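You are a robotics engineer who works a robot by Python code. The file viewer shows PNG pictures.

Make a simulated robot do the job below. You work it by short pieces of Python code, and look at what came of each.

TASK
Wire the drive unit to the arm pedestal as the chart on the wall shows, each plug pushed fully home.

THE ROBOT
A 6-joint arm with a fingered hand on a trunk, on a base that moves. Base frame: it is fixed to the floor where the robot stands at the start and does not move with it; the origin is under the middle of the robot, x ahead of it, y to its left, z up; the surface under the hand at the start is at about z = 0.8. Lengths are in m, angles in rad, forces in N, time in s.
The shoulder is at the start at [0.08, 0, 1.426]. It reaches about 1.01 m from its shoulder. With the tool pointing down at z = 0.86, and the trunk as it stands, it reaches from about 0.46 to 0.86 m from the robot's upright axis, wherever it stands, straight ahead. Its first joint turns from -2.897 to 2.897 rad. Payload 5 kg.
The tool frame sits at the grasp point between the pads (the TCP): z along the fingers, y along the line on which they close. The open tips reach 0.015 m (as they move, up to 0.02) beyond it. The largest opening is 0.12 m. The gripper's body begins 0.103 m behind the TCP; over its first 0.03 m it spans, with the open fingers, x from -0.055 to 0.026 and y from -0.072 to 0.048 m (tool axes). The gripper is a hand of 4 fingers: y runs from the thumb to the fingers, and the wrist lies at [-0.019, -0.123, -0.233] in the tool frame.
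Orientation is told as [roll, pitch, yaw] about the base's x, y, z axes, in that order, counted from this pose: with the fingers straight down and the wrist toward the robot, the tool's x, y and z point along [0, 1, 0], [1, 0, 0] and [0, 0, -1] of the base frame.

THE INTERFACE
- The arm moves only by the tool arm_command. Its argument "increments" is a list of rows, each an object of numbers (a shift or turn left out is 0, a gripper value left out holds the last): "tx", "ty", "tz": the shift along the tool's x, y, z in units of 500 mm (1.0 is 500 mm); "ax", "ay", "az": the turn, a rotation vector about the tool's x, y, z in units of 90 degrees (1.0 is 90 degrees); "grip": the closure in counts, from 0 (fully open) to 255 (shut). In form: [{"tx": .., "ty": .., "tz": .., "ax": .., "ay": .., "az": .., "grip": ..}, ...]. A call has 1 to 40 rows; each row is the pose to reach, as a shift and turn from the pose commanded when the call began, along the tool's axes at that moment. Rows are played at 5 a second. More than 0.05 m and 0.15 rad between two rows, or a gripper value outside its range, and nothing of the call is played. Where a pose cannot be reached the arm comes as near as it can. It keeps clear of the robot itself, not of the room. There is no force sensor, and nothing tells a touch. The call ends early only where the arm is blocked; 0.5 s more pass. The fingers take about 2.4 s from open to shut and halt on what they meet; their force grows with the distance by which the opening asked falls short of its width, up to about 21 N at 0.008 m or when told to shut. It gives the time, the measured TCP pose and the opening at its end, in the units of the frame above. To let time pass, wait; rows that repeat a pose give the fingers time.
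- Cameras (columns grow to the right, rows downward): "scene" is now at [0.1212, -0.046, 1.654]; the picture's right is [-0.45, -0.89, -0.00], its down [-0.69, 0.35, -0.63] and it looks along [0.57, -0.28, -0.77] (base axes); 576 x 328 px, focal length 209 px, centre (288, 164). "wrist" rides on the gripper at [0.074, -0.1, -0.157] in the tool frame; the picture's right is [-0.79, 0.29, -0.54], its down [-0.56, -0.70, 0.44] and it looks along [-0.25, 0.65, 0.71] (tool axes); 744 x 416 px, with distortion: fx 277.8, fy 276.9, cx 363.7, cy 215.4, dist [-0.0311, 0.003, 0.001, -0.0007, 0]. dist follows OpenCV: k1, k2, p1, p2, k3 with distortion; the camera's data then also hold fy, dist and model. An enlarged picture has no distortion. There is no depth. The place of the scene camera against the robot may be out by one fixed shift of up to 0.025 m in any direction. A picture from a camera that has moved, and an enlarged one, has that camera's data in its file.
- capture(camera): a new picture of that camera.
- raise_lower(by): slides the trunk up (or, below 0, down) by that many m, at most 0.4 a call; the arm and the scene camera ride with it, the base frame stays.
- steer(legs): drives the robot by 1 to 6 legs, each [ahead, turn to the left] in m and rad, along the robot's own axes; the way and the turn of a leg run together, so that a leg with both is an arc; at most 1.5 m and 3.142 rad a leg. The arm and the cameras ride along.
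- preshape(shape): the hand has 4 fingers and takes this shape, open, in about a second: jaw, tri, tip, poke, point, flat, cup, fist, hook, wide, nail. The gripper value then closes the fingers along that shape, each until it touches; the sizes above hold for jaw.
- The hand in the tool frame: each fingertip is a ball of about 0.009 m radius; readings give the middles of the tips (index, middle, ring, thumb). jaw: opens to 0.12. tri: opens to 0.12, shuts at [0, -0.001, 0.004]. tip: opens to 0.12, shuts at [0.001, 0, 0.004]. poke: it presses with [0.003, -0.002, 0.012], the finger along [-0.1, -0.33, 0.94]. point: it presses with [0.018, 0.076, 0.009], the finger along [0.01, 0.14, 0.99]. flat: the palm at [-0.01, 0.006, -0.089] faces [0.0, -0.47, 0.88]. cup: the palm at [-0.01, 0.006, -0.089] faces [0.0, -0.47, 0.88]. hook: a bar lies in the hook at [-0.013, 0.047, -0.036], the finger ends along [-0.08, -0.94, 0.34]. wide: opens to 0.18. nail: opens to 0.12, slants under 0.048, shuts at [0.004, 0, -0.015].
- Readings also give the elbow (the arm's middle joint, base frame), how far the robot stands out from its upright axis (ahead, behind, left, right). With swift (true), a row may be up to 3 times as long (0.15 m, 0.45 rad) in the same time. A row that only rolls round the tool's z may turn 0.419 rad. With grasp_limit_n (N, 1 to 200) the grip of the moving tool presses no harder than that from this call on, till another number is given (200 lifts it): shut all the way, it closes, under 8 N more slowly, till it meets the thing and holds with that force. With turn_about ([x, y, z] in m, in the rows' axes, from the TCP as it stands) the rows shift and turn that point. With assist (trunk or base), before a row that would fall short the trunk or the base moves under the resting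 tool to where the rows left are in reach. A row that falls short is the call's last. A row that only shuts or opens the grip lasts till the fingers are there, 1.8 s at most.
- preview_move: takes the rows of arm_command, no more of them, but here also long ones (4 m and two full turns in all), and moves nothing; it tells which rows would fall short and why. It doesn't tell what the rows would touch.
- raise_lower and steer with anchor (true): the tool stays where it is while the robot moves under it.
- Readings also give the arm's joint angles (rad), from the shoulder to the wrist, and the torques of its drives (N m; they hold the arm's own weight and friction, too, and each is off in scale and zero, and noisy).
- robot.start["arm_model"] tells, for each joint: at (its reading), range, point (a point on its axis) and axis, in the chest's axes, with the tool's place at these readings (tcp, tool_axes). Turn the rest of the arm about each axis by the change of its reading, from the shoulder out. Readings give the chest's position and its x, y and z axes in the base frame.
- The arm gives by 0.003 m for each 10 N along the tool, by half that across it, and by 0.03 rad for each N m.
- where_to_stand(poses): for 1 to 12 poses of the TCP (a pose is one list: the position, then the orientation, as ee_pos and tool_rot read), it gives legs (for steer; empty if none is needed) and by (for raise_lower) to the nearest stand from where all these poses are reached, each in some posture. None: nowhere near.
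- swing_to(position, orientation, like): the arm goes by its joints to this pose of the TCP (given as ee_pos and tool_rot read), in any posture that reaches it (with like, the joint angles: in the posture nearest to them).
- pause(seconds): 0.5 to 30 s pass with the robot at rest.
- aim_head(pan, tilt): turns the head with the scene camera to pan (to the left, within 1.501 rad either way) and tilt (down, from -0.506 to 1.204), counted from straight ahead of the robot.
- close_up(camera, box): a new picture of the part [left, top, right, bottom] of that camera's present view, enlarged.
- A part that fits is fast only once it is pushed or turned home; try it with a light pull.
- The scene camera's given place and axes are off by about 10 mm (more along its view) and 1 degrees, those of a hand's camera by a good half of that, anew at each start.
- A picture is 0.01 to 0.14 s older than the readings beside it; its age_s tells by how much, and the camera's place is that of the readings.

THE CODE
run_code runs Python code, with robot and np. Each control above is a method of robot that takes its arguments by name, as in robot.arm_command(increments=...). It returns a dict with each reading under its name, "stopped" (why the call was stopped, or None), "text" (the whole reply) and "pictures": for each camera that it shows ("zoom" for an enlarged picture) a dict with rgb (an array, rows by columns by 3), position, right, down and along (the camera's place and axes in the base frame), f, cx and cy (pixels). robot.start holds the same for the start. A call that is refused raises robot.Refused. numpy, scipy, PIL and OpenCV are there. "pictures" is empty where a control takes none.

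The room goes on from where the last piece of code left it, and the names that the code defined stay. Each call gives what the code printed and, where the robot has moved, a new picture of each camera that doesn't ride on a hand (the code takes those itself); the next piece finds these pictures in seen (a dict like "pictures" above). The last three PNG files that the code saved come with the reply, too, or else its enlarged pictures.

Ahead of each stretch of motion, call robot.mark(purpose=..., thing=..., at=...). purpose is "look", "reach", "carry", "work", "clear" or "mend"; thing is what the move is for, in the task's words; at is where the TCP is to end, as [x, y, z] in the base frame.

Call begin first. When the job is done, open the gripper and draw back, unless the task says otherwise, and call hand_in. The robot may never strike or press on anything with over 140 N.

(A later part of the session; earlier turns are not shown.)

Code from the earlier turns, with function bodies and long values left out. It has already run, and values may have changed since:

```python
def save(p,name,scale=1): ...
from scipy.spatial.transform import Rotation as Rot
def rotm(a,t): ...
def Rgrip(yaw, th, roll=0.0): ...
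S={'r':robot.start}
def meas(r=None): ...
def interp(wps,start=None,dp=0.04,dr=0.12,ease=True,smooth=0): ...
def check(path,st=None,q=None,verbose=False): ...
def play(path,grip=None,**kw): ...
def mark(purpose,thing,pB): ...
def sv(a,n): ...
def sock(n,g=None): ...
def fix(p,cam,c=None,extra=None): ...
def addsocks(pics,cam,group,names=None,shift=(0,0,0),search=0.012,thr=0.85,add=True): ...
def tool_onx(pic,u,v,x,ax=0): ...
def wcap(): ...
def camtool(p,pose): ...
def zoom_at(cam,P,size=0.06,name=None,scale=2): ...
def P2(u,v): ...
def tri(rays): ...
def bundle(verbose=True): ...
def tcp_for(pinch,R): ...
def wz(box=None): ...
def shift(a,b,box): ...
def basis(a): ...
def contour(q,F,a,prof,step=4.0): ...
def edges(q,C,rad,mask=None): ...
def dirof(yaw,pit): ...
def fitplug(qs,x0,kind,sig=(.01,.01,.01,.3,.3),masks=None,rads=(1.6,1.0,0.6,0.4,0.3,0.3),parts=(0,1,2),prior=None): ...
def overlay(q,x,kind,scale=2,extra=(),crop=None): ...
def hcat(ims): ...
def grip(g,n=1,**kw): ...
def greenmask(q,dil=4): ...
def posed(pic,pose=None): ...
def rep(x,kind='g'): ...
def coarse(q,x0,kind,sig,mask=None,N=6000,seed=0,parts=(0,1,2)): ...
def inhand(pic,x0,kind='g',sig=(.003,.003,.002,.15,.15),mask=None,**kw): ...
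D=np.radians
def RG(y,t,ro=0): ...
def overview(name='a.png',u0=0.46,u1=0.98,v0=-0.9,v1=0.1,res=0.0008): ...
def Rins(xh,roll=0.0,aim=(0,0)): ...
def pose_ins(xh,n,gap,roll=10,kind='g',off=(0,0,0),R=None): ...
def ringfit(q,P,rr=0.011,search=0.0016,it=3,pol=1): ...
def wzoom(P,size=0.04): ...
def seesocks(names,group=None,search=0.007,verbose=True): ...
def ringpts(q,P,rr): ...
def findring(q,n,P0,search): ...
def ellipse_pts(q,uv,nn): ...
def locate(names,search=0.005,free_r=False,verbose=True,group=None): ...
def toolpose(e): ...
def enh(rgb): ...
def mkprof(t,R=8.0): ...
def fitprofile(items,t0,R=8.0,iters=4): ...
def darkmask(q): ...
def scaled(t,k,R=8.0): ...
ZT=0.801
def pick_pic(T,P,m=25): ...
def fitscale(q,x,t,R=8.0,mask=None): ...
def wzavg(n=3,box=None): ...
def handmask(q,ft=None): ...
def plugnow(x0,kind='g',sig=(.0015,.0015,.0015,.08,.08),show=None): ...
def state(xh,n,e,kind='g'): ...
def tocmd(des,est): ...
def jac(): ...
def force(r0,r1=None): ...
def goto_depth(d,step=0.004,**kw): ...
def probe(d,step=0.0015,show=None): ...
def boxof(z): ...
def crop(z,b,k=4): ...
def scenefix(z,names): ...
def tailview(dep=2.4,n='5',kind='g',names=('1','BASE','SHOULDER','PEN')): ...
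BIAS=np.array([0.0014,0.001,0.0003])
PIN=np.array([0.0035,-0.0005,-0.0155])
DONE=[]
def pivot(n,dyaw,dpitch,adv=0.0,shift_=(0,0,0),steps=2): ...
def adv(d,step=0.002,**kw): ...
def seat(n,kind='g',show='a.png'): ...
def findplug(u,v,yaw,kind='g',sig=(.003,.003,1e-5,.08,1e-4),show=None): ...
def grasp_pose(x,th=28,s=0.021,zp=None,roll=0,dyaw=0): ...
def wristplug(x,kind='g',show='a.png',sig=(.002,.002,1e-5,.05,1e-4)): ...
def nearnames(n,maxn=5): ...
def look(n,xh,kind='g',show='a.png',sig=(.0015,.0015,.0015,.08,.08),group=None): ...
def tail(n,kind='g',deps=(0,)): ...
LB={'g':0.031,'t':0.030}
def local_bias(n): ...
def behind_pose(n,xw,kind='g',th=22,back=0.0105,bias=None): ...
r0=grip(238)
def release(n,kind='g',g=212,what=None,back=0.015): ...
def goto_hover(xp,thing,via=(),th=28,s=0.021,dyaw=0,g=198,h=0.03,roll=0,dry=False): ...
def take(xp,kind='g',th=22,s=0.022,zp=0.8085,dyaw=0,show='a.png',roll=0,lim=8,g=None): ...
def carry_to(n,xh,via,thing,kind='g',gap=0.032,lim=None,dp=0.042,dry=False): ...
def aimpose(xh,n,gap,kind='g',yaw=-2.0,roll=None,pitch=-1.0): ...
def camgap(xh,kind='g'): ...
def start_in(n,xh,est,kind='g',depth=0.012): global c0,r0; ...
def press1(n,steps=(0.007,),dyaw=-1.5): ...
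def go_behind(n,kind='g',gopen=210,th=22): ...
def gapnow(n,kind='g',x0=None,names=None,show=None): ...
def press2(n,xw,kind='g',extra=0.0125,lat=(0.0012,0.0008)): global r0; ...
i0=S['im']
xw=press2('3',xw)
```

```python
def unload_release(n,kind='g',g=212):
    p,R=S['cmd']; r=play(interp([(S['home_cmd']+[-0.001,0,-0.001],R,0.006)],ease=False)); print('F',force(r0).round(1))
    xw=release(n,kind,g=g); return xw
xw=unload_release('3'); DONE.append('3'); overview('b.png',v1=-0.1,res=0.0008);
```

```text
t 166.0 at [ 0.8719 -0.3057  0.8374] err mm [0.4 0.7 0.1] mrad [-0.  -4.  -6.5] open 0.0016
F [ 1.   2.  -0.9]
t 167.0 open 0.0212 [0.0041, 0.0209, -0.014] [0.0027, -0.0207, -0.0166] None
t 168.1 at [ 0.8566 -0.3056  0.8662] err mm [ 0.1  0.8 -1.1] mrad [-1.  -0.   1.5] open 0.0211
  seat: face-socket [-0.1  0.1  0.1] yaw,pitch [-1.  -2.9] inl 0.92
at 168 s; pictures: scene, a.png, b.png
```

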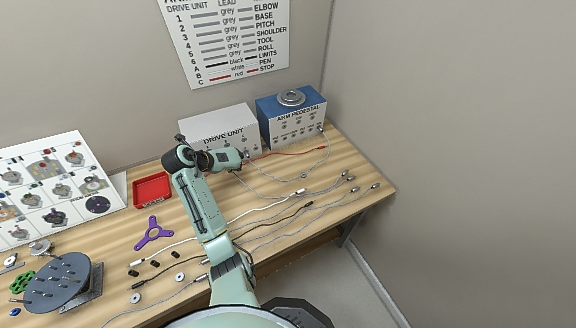

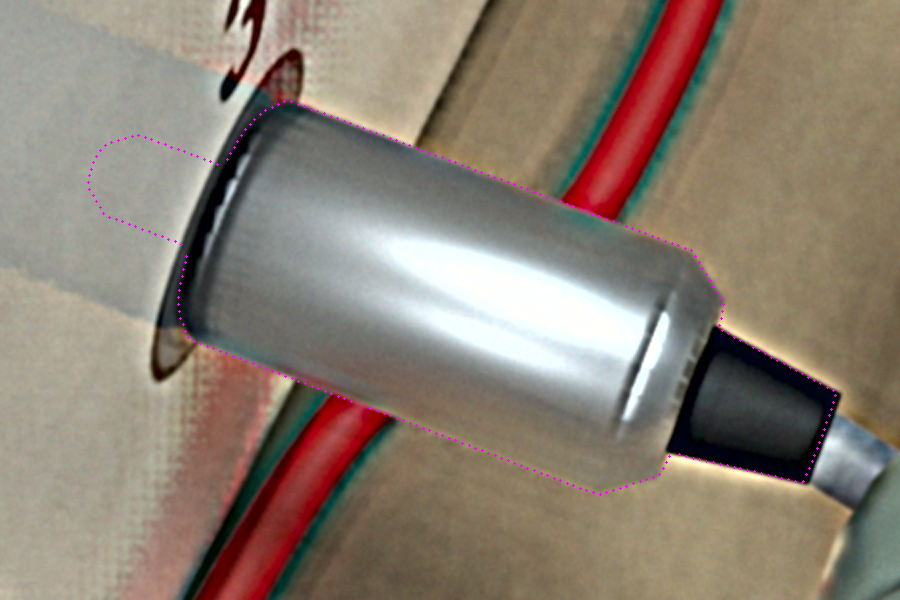

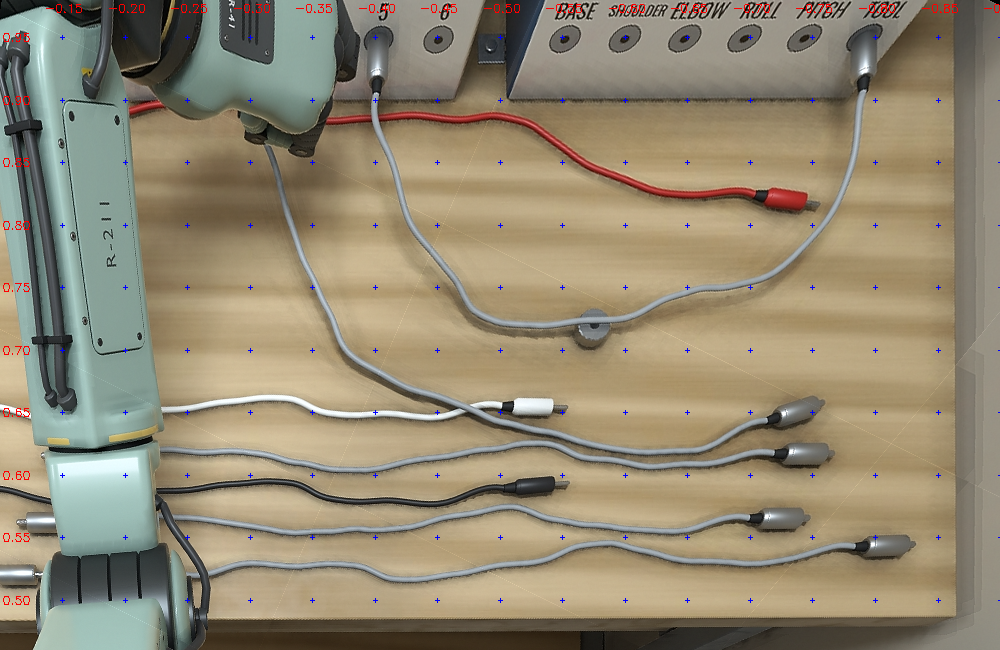

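```python
xp=findplug(0.657,-0.753,-68); xn=findplug(0.617,-0.758,-90)
p,R=S['cmd']
ok=goto_hover(xp,'grey lead plug for PITCH',via=[(p+[-0.03,-0.02,0.04],R),([0.73,-0.55,0.92],RG(-40,24))],th=22,g=192)
if ok: xp=wristplug(xp); i1=S['im']; xn=wristplug(xn); sv(hcat([i1,S['im']]),'a.png')
```

```text
plug [ 0.6554 -0.7497] yaw -71.7 inl 0.95 sc 1.05
plug [ 0.617  -0.7574] yaw -89.9 inl 0.95 sc 1.06
rows 17 min margin 0.01 max joint step 0.12 end q [ 0.66  0.62  1.17 -0.76 -1.83  2.11]
t 171.6 at [ 0.6487 -0.7329  0.8236] err mm [1.  0.5 0.6] mrad [1.9 0.6 2.4] open 0.0283
wrist plug [ 0.6576 -0.7521] yaw -72.1 moved [ 2.2 -2.5] inl 0.97 sc 0.97
wrist plug [ 0.6194 -0.7597] yaw -89.7 moved [ 2.4 -2.3] inl 0.83 sc 1.03
at 172 s; pictures: scene, a.png
```

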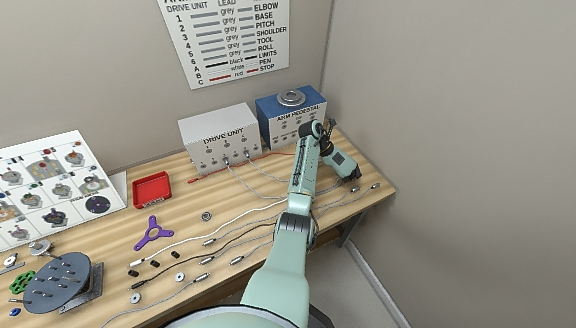

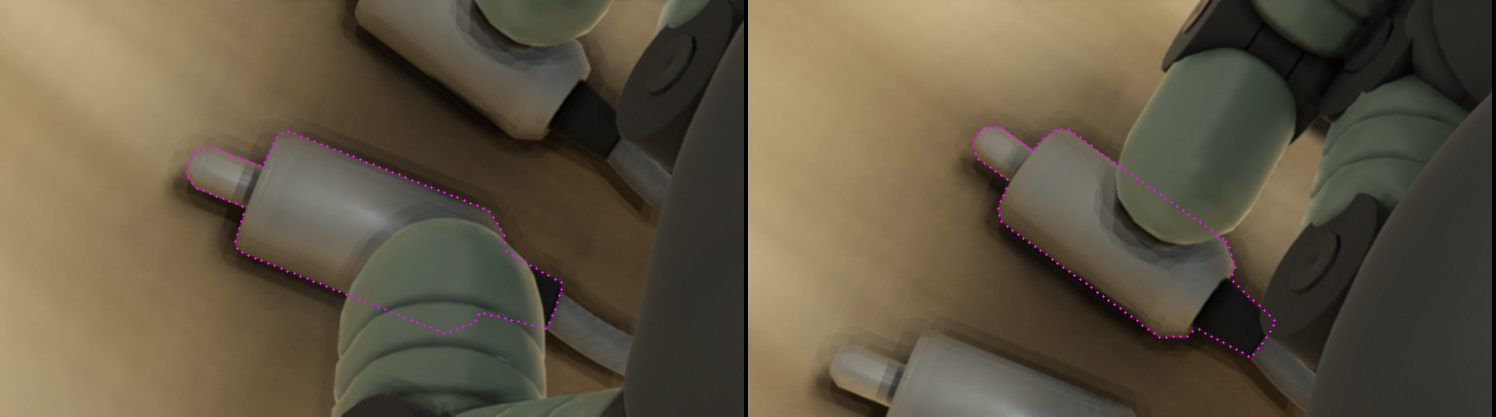

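```python
far=np.array([-np.sin(xp[3]),np.cos(xp[3]),0]); pg,Rg=grasp_pose(xp,22,0.022,0.8085); ra=S['r']
wps=[(pg+0.0067*far+[0,0,0.018],Rg,0.008),(pg+0.0075*far+[0,0,0.0075],Rg,0.005),(pg+0.0135*far+[0,0,0.004],Rg,0.004),(pg+0.019*far+[0,0,0.0005],Rg,0.004)]
r=play(interp(wps,ease=False)); print(r['fingertips'][0],r['fingertips'][3],'F',force(ra).round(1))
x0=xp.copy(); x0[:3]+=0.014*far
xq=wristplug(x0,sig=(.003,.003,1e-5,.15,1e-4))
```

```text
t 173.7 at [ 0.667  -0.7303  0.8034] err mm [-0.8 -1.4 10.4] mrad [-12.2  18.1   2.1] open 0.0313
[0.0044, 0.0263, -0.0149] [0.0032, -0.0255, -0.0161] F [  2.3   4.7 -15.1]
wrist plug [ 0.6702 -0.7466] yaw -74.2 moved [-0.7  1.2] inl 0.53 sc 0.92
at 174 s; pictures: scene, a.png
```

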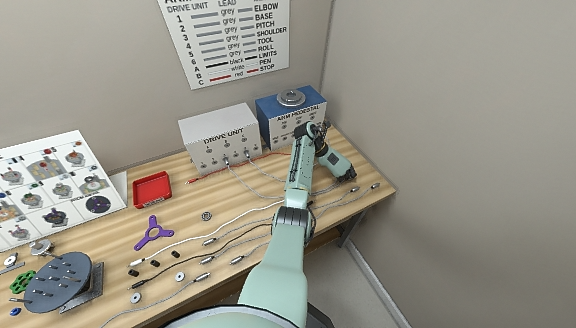

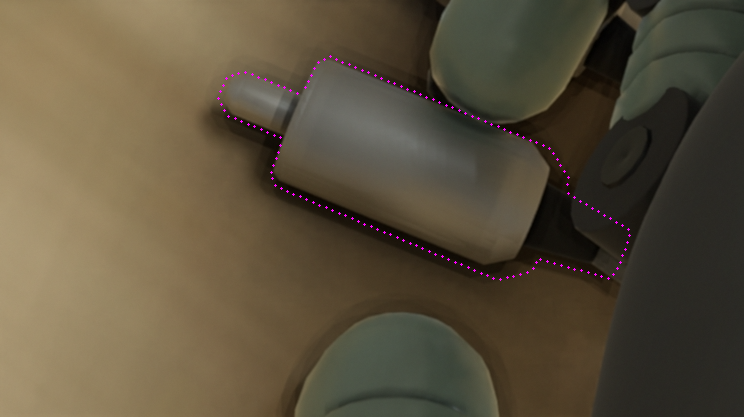

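```python
p,R=meas(); print(p,r['fingertips'])
za=zoom_at('wrist',p+R@np.array([0,0.025,-0.015]),0.09); qq=dict(za); qq['rgb']=enh(za['rgb']); save(qq,'a.png',1.6)
zb=zoom_at('scene',p+[-0.02,0,0.01],0.05); sv(overlay(fix(zb,'scene'),None,'g',4,crop=(p+[-0.02,0,0.01],1000,700)),'b.png')
```

```text
[ 0.66696499 -0.73030935  0.8034    ] [[0.0044, 0.0263, -0.0149], [-0.0119, -0.0046, -0.0561], [-0.0328, -0.0085, -0.0651], [0.0032, -0.0255, -0.0161]]
at 174 s; pictures: a.png, b.png
```

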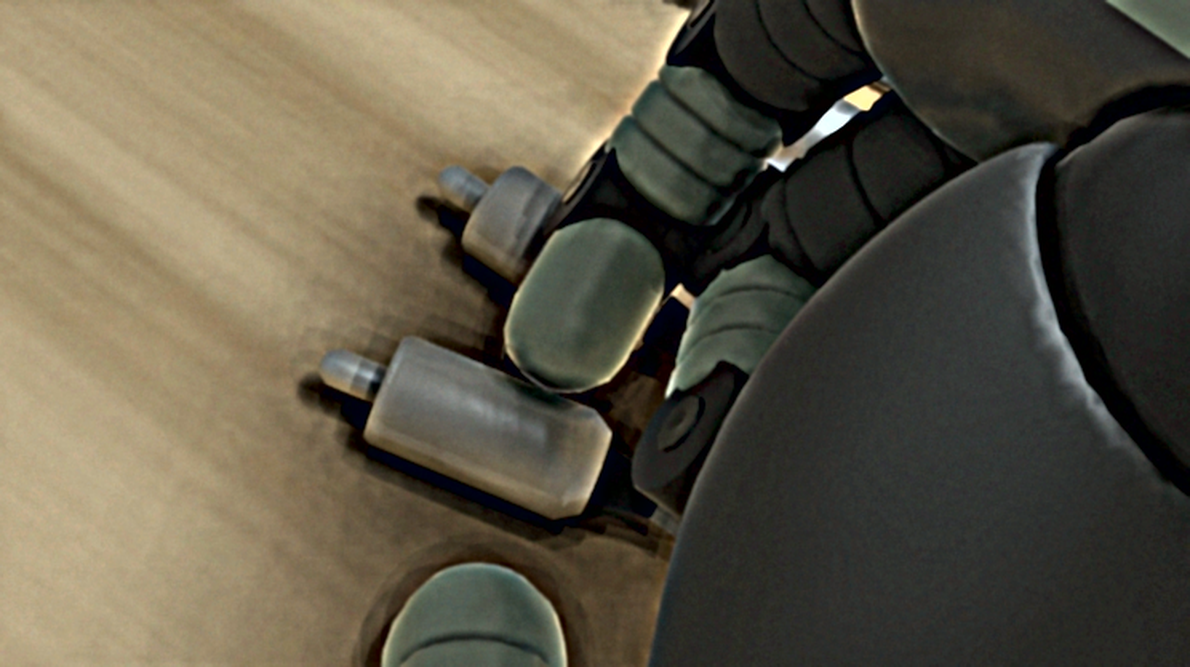

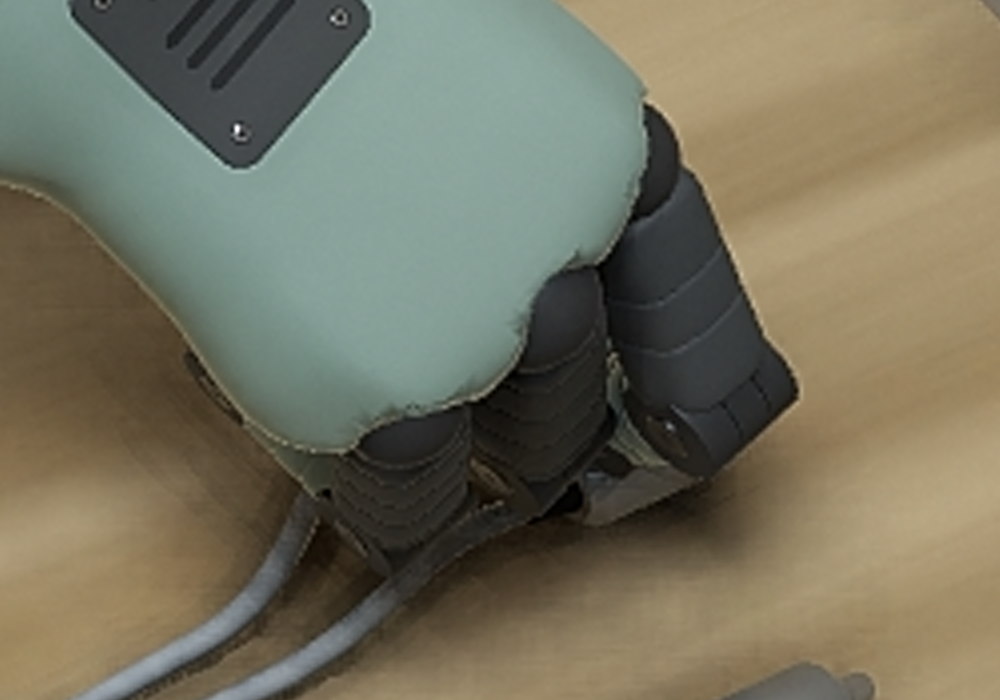

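```python
p,R=S['cmd']; mark('mend','grey lead plug for PITCH',p+[0.012,0,0.045])
r=play(interp([(p+[0,0,0.018],R,0.009),(p+0.008*far+[0,0,0.046],R,0.01)],ease=False),grip=[None,None,175,150,145]); r=grip(145); print(r['fingertips'])
x0=xp.copy(); x0[:3]+=0.009*far
xp=wristplug(x0,sig=(.004,.003,1e-5,.12,1e-4)); i1=S['im']; xn=wristplug(xn,sig=(.004,.003,1e-5,.1,1e-4)); sv(hcat([i1,S['im']]),'a.png')
```

```text
t 175.2 at [ 0.677  -0.7261  0.8386] err mm [ 1.6  0.4 -0.4] mrad [0.9 0.3 3.1] open 0.0509
t 175.4 open 0.0512 [0.0025, 0.0357, -0.0119] [0.0021, -0.0354, -0.0124] None
[[0.0025, 0.0357, -0.0119], [-0.0119, -0.0046, -0.0561], [-0.0328, -0.0085, -0.0651], [0.0021, -0.0354, -0.0124]]
wrist plug [ 0.6634 -0.7523] yaw -75.5 moved [-2.8 -2.9] inl 0.93 sc 1.25
wrist plug [ 0.6204 -0.7601] yaw -89.7 moved [ 1.  -0.4] inl 0.84 sc 0.99
at 175 s; pictures: scene, a.png
```

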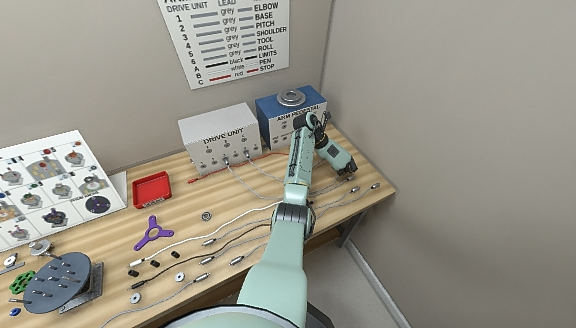

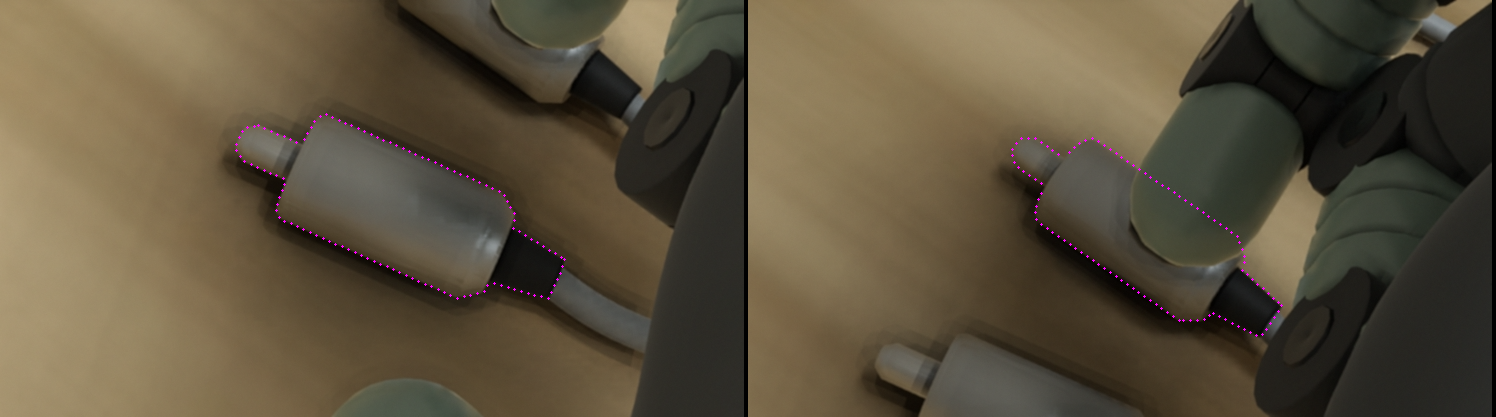

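```python
r=grip(105); ft=np.array(r['fingertips']); print(ft)
far=np.array([-np.sin(xp[3]),np.cos(xp[3]),0]); Rs=Rgrip(xp[3],D(18),D(8))
ball=xp[:3]-0.013*dirof(xp[3],0)-0.0198*far; ball[2]=ZT+0.0115
def at_ball(b): return b-Rs@ft[0]-BIAS
print(ball,(Rs@ft[3])[2]-(Rs@ft[0])[2])
wps=[(at_ball(ball+[0,0,0.02]),Rs,0.012),(at_ball(ball),Rs,0.007),(at_ball(ball+0.027*far),Rs,0.007),(at_ball(ball+0.024*far+[0,0,0.022]),Rs,0.011)]
path=interp(wps,ease=False); qs=check(path)
if ft[0][2]>-0.002 and qs:
    mark('mend','grey lead plug for PITCH',wps[2][0]); r=play(path)
    x0=xp.copy(); x0[:3]+=0.022*far
    xp=wristplug(x0,sig=(.004,.004,1e-5,.2,1e-4))
```

```text
t 176.4 open 0.0706 [-0.0001, 0.0439, 0.0035] [0.001, -0.0455, 0.0032] None
[[-0.0001  0.0439  0.0035]
 [-0.0119 -0.0046 -0.0561]
 [-0.0328 -0.0085 -0.0651]
 [ 0.001  -0.0455  0.0032]]
[ 0.64093199 -0.74464578  0.8125    ] 0.013061226124177362
rows 11 min margin 0.08 max joint step 0.10 end q [ 0.65  0.8   1.06 -0.61 -1.92  2.17]
t 179.0 at [ 0.7046 -0.7269  0.8432] err mm [ 0.4  1.1 -0.4] mrad [-1.9  0.2 -5.3] open 0.0706
wrist plug [ 0.6818 -0.7484] yaw -67.2 moved [-2.8 -1.6] inl 0.96 sc 1.20
at 179 s; pictures: scene, a.png
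```

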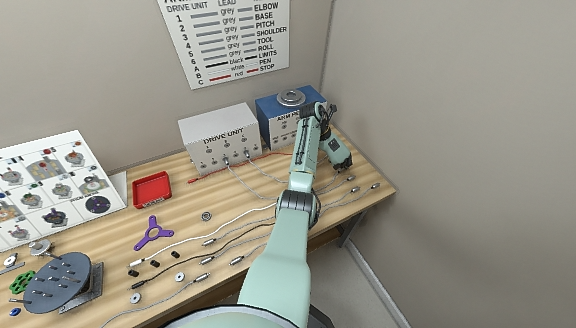

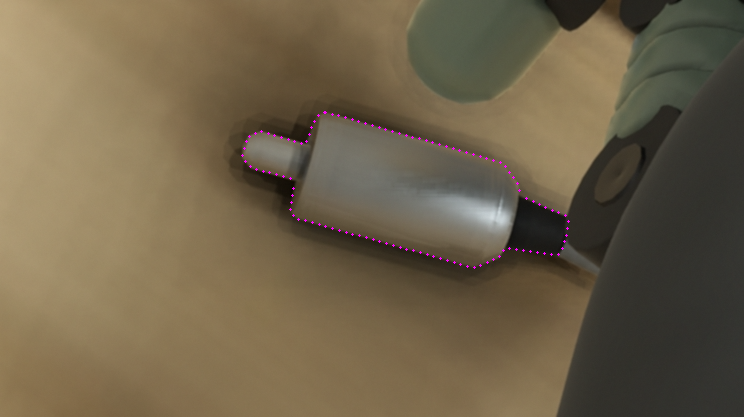

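```python
far=np.array([-np.sin(xp[3]),np.cos(xp[3]),0]); xo=xp.copy(); xo[:3]+=0.0015*far
pg,Rg=grasp_pose(xo,20,0.022,0.8085,-2); mark('reach','grey lead plug for PITCH',pg)
r=play(interp([(pg+[0,0,0.04],Rg,0.008)],ease=False),grip=207); r=grip(207)
xh=take(xo,th=20,roll=-2)
```

```text
t 180.5 at [ 0.6748 -0.728   0.8329] err mm [1.7 2.8 0.4] mrad [ 0.9  0.5 -2. ] open 0.0257
t 181.0 open 0.0216 [0.0036, 0.0198, -0.0143] [0.0028, -0.0218, -0.0167] None
t 182.5 at [ 0.675  -0.7292  0.7957] err mm [1.9 1.6 3.2] mrad [ 0.8 -1.7 -4. ] open 0.0216
  tips [0.0036, 0.0198, -0.0143] [0.0028, -0.021, -0.0172] F [-0.9 -1.4 -5.4]
t 183.8 open 0.0106 [0.0053, 0.0122, -0.0146] [0.003, -0.0165, -0.0184] None
  F [-1.2  0.2 -3.2]
face [23.1 -3.2 -6.7] yaw,tilt [-2.3 19.9] pinch s 21.2 off [-1.  -0.3  2.6]
  n 202 inl 0.98 sc 1.03 tips [0.0053, 0.0122, -0.0146] [0.003, -0.0165, -0.0184]
at 184 s; pictures: scene, a.png
```

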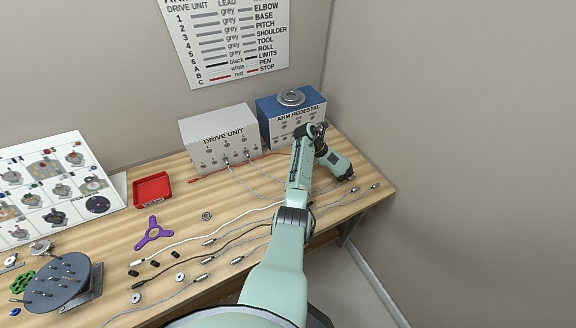

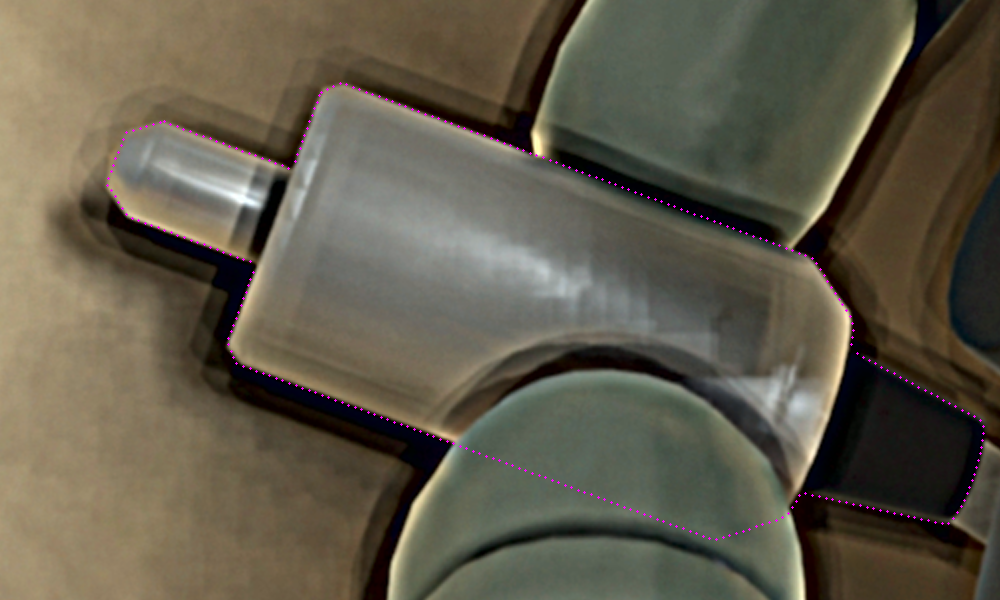

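```python
ROLL=-4; XN=np.r_[0.0235,-0.0025,-0.003,D(0),D(17)]
p,R=S['cmd']
ok=carry_to('PITCH',XN,[(p+[0,0,0.016],R,0.008),(p+[0.003,0,0.06],RG(-58,26),0.025),([0.71,-0.73,1.04],RG(-25,50)),([0.80,-0.72,1.02],RG(-5,42))],'grey lead plug for PITCH',lim=12,gap=0.03)
if ok:
    grip(255,grasp_limit_n=200)
    xh,est=look('PITCH',XN,sig=(.002,.002,.002,.08,.12)); overview('b.png',v1=-0.25,res=0.001)
```

```text
rows 21 min margin 0.17 max joint step 0.26 end q [ 0.56  0.84  0.91 -0.52 -1.19  1.19]
t 188.3 at [ 0.846  -0.7155  0.8433] err mm [ 0.   1.3 -0.9] mrad [ 0.5 -7.8 -5.3] open 0.0065
t 189.0 open 0.0066 [0.0053, 0.0111, -0.0145] [0.0041, -0.0165, -0.017] None
  rings [('PITCH', 60, 0.27), ('ROLL', 60, 0.45), ('LIMITS', 60, 0.23), ('ELBOW', 59, 0.23), ('STOP', 60, 0.29)] corr [-0.8  1.2 -0.1 -0.1  1.3 -0.5] r 11.033 b 0.11
face [23.2 -1.9 -4.2] yaw,tilt [ 0.7 17.7] pinch s 21.2 off [-1.6  0.5  5.1]
  n 174 inl 0.93 sc 0.92 tips [0.0053, 0.0111, -0.0145] [0.0041, -0.0165, -0.017]
tip-socket [-31.3   1.6   0.1] dir deg [-3.  -1.5] p-cmd [ 0.8  3.4 -0.7] rot [ 1.5 -4.3 -4.5]
at 189 s; pictures: scene, a.png, b.png
```

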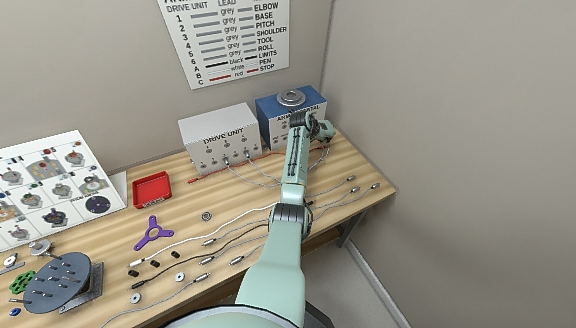

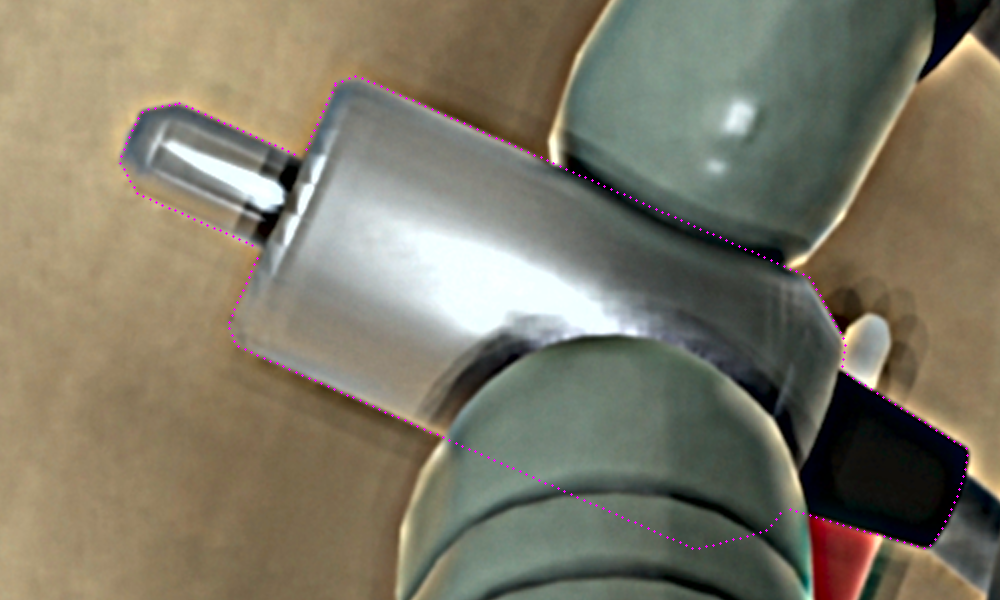

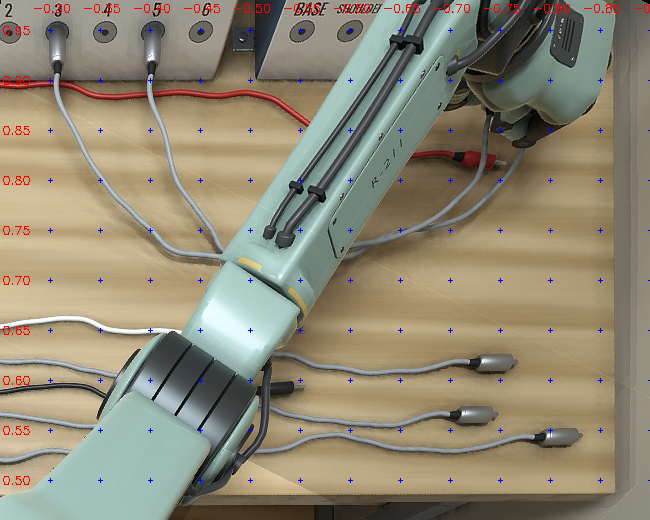

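```python
S['what']='grey lead plug into PITCH'
xh=start_in('PITCH',xh,est)
w=wzavg(2); q=posed(w); q['rgb']=enh(q['rgb']); sv(hcat([overlay(q,xh,'g',1.3),tail('PITCH',deps=(0,))]),'a.png')
```

```text
t 189.8 at [ 0.8652 -0.7176  0.8427] err mm [ 0.4  1.4 -1.2] mrad [ 1.3 -1.9  1.5] open 0.0062
  rings [('PITCH', 60, 0.27), ('ROLL', 60, 0.4), ('LIMITS', 60, 0.2), ('ELBOW', 60, 0.3), ('STOP', 59, 0.2)] corr [-0.   0.5  1.1 -0.5  0.1 -2.2] r 11.029 b 0.15
face [23.3 -1.9 -4.2] yaw,tilt [ 0.7 17.1] pinch s 21.2 off [-1.6  0.5  5.3]
  n 175 inl 0.91 sc 0.94 tips [0.0053, 0.0111, -0.0145] [0.0041, -0.0165, -0.017]
tip-socket [-12.8  -0.8  -0.2] dir deg [-1.7 -0.6] p-cmd [ 0.4  2.4 -0.9] rot [ 2.1 -0.2  0.6]
t 191.8 at [ 0.8864 -0.7192  0.8433] err mm [-3.2 -1.  -0.8] mrad [ 2.3 -0.9  0.4] open 0.0053
F [ 9.5 -0.3 -0. ] hand 8.4 [0.0053, 0.0111, -0.0145] [0.0014, -0.0151, -0.0168]
reg 1 [0.9 1. ]
at 192 s; pictures: scene, a.png
```

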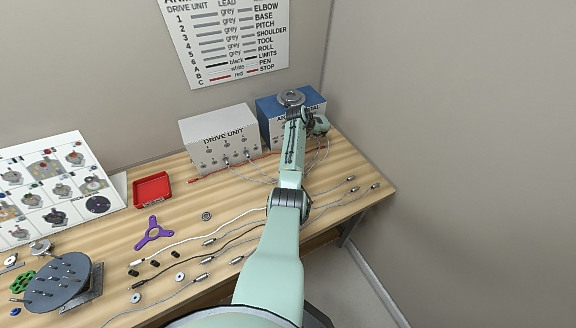

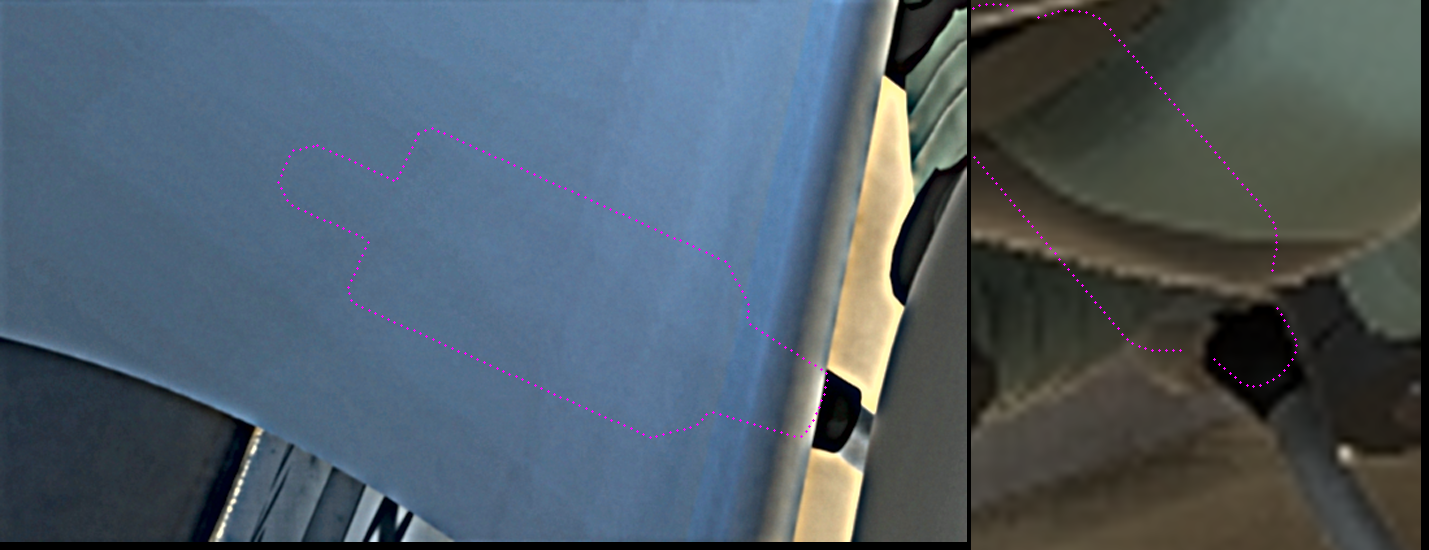

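```python
press1('PITCH',steps=(0.004,0.004)); sv(tail('PITCH',deps=(0,)),'a.png')
```

```text
t 192.5 at [ 0.8914 -0.7172  0.8441] err mm [-2.1  0.7  0. ] mrad [-0.8 -2.9  2.6] open 0.0055
F [8.6 0.5 1.2] hand 13.5 [0.0053, 0.0111, -0.0145] [0.0008, -0.0162, -0.017]
t 193.3 at [ 0.8907 -0.7184  0.8456] err mm [-6.8 -0.7  1.5] mrad [ 2.3 -0.  -7.5] open 0.006
F [14.1 -0.8  0.6] hand 12.8 [0.0053, 0.0111, -0.0145] [0.0008, -0.0162, -0.017]
reg 1 [0.7 1.1]
at 193 s; pictures: scene, a.png
```

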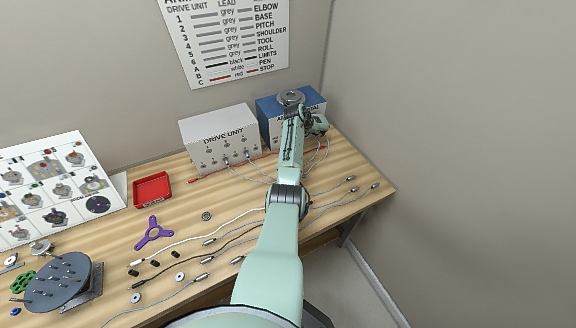

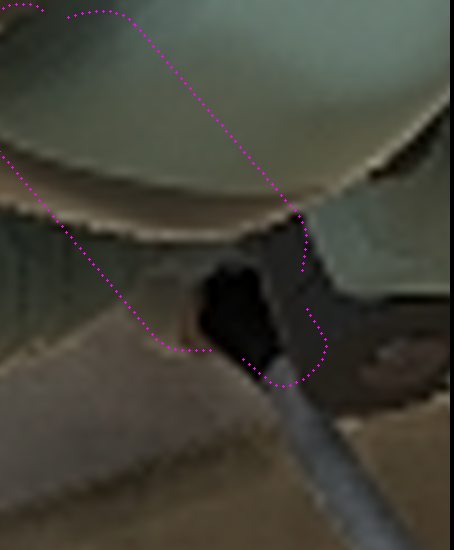

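```python
import inspect
names=['unload_release','release','go_behind','gapnow','press2','press1','start_in','carry_to','take','goto_hover','look','seat','force','adv','play','grip']
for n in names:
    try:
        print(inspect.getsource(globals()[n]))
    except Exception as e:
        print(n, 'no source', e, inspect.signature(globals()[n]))
print(S['cmd'], ROLL, XN, BIAS, PIN)
print({k:v for k,v in S['r'].items() if k not in ('pictures',)})
```

```text
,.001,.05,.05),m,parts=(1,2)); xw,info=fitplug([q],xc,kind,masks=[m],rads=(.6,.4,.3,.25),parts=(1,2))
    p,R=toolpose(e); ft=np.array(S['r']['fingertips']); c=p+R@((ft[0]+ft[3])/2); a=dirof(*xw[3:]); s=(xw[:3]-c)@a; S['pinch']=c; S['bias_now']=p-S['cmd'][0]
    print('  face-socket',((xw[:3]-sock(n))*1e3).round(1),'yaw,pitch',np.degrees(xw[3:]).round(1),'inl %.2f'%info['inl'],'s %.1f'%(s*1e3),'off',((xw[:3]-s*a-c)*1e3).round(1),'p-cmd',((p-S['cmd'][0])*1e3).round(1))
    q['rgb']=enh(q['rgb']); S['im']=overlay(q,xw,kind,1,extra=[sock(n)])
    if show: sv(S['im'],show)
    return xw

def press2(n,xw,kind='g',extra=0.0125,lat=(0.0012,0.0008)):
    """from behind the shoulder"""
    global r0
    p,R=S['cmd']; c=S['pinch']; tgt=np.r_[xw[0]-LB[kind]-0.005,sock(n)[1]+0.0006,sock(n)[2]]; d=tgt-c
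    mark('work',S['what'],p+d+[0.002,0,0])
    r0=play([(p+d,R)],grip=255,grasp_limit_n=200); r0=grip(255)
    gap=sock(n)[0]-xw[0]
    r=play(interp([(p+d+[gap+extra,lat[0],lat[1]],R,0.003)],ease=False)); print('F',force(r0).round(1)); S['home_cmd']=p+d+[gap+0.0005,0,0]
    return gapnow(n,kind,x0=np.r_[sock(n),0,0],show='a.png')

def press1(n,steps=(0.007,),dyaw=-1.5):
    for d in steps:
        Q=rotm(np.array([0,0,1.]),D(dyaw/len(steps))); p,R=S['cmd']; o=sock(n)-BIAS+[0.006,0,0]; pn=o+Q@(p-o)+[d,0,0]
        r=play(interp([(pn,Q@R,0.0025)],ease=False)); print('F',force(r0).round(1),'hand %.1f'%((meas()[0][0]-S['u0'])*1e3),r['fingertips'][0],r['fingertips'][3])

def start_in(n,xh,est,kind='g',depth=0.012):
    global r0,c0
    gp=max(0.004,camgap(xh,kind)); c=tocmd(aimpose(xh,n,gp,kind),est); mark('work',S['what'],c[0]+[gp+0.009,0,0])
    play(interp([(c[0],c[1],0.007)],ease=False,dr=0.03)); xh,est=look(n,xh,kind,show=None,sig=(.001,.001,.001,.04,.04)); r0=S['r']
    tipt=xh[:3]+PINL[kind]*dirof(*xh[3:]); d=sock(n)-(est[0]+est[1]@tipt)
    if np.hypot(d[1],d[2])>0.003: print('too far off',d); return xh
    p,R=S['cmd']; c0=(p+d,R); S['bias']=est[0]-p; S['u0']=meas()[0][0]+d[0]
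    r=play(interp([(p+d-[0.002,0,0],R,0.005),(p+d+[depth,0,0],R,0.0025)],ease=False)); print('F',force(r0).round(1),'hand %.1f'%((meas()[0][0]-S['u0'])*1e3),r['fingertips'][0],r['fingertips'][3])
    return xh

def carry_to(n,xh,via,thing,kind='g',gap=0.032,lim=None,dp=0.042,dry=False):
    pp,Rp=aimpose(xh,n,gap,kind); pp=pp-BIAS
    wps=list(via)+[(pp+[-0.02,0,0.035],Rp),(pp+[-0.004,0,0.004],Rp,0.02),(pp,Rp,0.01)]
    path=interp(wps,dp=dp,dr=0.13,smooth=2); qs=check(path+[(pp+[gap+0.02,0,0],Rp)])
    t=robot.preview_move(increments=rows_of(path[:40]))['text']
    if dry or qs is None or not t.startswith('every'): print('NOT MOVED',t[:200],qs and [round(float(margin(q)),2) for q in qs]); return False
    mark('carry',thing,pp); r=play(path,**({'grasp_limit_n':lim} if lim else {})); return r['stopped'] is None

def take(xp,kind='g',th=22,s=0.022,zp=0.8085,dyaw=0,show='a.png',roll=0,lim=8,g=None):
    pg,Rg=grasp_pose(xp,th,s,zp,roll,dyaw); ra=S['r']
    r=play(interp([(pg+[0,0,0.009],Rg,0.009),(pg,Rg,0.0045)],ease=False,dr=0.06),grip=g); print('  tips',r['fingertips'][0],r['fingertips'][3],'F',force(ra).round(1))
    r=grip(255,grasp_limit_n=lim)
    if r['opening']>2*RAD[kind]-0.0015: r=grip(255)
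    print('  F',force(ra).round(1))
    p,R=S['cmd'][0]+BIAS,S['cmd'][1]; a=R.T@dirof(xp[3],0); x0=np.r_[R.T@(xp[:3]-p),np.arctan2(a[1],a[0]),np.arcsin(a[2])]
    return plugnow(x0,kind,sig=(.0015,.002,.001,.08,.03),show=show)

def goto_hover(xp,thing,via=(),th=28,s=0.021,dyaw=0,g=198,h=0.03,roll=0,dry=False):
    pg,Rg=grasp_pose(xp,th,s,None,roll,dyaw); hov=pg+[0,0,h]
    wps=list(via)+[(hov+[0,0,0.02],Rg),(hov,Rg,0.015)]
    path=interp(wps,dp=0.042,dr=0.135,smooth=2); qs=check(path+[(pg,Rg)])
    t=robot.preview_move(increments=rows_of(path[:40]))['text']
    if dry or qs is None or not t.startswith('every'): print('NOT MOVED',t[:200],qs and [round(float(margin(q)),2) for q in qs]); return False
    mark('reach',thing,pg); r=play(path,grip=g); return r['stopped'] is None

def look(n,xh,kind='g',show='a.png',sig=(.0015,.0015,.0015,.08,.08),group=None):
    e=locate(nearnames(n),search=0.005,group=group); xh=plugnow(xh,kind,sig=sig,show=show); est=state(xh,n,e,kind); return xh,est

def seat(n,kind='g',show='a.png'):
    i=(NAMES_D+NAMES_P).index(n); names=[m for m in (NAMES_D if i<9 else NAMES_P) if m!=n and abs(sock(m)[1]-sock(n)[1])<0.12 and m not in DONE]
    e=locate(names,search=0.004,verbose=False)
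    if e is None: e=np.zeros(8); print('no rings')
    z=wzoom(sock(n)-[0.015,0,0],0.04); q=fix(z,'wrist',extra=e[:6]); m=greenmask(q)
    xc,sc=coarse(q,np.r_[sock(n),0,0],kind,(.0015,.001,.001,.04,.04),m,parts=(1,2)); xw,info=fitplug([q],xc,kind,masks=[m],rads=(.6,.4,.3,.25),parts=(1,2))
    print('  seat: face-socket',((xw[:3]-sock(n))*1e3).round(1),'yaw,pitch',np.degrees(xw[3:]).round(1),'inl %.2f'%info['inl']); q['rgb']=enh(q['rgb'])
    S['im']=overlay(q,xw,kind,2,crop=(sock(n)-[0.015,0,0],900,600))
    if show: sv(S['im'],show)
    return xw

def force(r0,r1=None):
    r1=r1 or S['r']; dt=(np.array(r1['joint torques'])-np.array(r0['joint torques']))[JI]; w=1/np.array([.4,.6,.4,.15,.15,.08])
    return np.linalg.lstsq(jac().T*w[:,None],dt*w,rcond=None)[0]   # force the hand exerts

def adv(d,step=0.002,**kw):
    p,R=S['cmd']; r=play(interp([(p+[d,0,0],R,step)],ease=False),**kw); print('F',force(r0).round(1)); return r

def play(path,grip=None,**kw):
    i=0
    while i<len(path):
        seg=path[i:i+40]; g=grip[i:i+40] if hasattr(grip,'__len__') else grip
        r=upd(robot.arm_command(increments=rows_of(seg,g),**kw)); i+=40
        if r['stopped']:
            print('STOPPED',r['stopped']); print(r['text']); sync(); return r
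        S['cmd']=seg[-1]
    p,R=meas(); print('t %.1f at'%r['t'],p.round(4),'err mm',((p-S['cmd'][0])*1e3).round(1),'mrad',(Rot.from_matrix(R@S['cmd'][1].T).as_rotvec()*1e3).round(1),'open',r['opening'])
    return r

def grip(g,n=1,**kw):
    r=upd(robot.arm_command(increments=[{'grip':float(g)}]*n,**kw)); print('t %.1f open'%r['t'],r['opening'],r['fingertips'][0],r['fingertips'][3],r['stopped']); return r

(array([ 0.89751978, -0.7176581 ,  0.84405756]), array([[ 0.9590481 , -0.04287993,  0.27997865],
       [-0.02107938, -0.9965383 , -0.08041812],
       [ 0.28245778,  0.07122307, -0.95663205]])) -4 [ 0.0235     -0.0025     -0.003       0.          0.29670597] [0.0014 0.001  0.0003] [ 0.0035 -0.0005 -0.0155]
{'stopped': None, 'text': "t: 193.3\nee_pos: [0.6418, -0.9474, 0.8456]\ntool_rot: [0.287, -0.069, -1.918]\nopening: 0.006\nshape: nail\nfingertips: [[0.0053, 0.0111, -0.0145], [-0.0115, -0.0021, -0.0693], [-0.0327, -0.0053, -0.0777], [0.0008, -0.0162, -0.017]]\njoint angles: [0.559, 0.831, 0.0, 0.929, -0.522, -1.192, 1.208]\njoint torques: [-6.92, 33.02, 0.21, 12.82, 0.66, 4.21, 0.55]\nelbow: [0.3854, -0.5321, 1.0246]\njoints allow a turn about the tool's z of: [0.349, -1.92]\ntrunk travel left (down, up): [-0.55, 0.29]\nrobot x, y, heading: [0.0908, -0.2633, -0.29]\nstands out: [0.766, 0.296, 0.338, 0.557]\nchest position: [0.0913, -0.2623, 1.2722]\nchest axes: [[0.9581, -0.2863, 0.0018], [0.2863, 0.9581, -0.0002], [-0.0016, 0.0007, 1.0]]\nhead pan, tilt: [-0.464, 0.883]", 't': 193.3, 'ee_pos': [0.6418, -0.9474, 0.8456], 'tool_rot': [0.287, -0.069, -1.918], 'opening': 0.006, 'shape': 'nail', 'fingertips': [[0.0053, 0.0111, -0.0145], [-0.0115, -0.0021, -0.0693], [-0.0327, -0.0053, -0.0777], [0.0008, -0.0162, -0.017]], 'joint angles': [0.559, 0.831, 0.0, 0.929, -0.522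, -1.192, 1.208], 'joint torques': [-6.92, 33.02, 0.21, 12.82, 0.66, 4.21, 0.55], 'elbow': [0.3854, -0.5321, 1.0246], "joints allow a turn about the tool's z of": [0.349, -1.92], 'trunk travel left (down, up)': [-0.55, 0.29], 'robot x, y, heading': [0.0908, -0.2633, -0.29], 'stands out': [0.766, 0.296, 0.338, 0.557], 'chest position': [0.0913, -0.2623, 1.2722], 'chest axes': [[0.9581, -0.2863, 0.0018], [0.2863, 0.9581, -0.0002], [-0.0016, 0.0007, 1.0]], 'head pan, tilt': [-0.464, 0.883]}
at 193 s; pictures: none, as the robot has not moved
```

```python
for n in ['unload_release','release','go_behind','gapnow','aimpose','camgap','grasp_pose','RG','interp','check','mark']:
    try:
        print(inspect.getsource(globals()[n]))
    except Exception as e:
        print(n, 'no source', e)
print({k:(v if np.size(v)<20 else '...') for k,v in S.items() if k not in ('r','im','cmd','home_cmd')})
```

```text
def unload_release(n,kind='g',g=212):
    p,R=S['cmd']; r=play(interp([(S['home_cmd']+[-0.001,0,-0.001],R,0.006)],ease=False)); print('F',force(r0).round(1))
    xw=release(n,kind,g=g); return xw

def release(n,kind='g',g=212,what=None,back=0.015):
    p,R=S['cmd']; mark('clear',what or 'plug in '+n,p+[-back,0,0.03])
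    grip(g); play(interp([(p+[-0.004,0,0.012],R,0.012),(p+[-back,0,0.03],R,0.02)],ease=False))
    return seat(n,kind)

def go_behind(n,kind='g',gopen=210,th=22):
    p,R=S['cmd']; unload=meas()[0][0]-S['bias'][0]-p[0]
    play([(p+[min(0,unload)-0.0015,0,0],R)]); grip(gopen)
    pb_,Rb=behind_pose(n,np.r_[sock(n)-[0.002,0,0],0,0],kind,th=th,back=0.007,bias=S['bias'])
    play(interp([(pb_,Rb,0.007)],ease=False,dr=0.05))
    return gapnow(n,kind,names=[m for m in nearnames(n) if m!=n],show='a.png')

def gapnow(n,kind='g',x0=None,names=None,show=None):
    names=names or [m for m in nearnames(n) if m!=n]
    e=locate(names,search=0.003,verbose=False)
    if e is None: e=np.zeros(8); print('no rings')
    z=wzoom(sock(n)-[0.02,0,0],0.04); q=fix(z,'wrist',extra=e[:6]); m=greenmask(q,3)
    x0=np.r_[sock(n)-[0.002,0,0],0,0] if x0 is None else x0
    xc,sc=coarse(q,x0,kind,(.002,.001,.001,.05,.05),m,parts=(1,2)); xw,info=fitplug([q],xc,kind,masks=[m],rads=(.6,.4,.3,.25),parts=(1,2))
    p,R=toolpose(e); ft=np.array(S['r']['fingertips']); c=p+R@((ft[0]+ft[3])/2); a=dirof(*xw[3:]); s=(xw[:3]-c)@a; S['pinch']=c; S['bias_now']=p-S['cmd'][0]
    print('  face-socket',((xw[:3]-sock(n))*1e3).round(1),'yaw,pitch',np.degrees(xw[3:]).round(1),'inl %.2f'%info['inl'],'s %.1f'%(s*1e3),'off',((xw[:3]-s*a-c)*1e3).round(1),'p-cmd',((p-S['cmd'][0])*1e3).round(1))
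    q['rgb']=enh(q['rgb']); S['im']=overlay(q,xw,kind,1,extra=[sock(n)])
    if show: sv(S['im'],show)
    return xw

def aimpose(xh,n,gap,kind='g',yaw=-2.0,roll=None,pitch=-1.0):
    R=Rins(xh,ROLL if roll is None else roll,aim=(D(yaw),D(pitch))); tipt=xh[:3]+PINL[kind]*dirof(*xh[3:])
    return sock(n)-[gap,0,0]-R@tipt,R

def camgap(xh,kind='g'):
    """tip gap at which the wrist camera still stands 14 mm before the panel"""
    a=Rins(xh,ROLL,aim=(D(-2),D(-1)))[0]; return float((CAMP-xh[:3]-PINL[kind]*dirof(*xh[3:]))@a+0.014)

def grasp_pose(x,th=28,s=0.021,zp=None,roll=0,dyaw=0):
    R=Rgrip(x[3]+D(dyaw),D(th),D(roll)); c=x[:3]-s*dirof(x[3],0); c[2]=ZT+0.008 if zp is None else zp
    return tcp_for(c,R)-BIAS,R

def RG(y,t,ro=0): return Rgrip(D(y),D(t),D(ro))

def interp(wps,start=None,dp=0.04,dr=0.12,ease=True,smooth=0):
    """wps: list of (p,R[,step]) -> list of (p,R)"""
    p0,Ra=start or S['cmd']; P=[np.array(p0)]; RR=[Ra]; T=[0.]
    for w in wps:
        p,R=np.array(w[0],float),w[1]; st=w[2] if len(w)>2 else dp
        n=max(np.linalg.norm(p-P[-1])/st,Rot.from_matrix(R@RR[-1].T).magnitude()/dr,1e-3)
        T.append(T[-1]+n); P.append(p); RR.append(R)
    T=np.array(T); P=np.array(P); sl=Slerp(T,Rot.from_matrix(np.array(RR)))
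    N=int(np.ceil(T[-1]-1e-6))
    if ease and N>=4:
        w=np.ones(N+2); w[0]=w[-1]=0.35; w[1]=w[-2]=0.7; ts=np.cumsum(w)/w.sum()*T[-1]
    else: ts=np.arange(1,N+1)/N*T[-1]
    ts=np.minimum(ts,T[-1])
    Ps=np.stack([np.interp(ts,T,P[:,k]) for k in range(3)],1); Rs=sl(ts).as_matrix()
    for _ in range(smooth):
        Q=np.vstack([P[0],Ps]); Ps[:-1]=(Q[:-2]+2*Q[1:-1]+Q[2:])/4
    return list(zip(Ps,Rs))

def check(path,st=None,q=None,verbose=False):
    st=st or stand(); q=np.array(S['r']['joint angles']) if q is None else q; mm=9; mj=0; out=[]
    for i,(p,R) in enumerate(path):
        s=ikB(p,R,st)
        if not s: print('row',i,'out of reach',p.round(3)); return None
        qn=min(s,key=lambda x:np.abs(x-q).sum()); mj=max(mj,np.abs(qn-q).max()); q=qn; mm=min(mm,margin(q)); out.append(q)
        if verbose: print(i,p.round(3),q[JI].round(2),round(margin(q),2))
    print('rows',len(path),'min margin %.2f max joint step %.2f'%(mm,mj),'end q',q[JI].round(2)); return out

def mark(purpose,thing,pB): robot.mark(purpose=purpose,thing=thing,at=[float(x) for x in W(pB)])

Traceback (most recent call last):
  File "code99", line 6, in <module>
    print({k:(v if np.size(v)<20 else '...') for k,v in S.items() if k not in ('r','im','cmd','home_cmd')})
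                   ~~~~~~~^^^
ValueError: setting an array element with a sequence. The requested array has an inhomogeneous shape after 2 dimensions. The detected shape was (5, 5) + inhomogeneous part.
at 193 s; pictures: none, as the robot has not moved
```

```python
def go_behind(n,kind='g',gopen=210,th=22,roll=0,side=0.0):
    p,R=S['cmd']; unload=meas()[0][0]-S['bias'][0]-p[0]
    play([(p+[min(0,unload)-0.0015,0,0],R)]); grip(gopen)
    Rb=RG(0,th,roll); c=sock(n)-[0.002+LB[kind]+0.007,0,0]+[0,side,0]
    pb_=c-Rb@np.array([0.0035,-0.0003,-0.0157])-S['bias']
    play(interp([(pb_,Rb,0.007)],ease=False,dr=0.05))
    return gapnow(n,kind,names=[m for m in nearnames(n) if m!=n],show='a.png')
print(np.degrees(Rot.from_matrix(RG(0,22,-4)@S['cmd'][1].T).as_rotvec()))
mark('work',S['what'],S['cmd'][0]+[-0.02,0,0])
xw=go_behind('PITCH',gopen=212,th=20,roll=-4,side=0.001)
print(force(r0).round(1))
```

```text
[-0.03487715 -5.537381    2.85316076]
t 193.8 at [ 0.8901 -0.7175  0.8425] err mm [ 1.2  0.1 -1.6] mrad [-0.9 -4.8 -3.1] open 0.0054
t 195.3 open 0.0244 [0.0037, 0.0208, -0.0165] [0.0014, -0.0214, -0.0158] None
t 196.6 at [ 0.8695 -0.716   0.8384] err mm [-0.4  0.6 -0.2] mrad [-5.2  1.1 -3.6] open 0.022
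  face-socket [-0.3  0.8  0.8] yaw,pitch [-1.7  0.2] inl 0.96 s 40.1 off [0.  0.4 1.1] p-cmd [0.3 2.5 0. ]
[ 0.5 -0.2 -0.9]
at 197 s; pictures: scene, a.png
```

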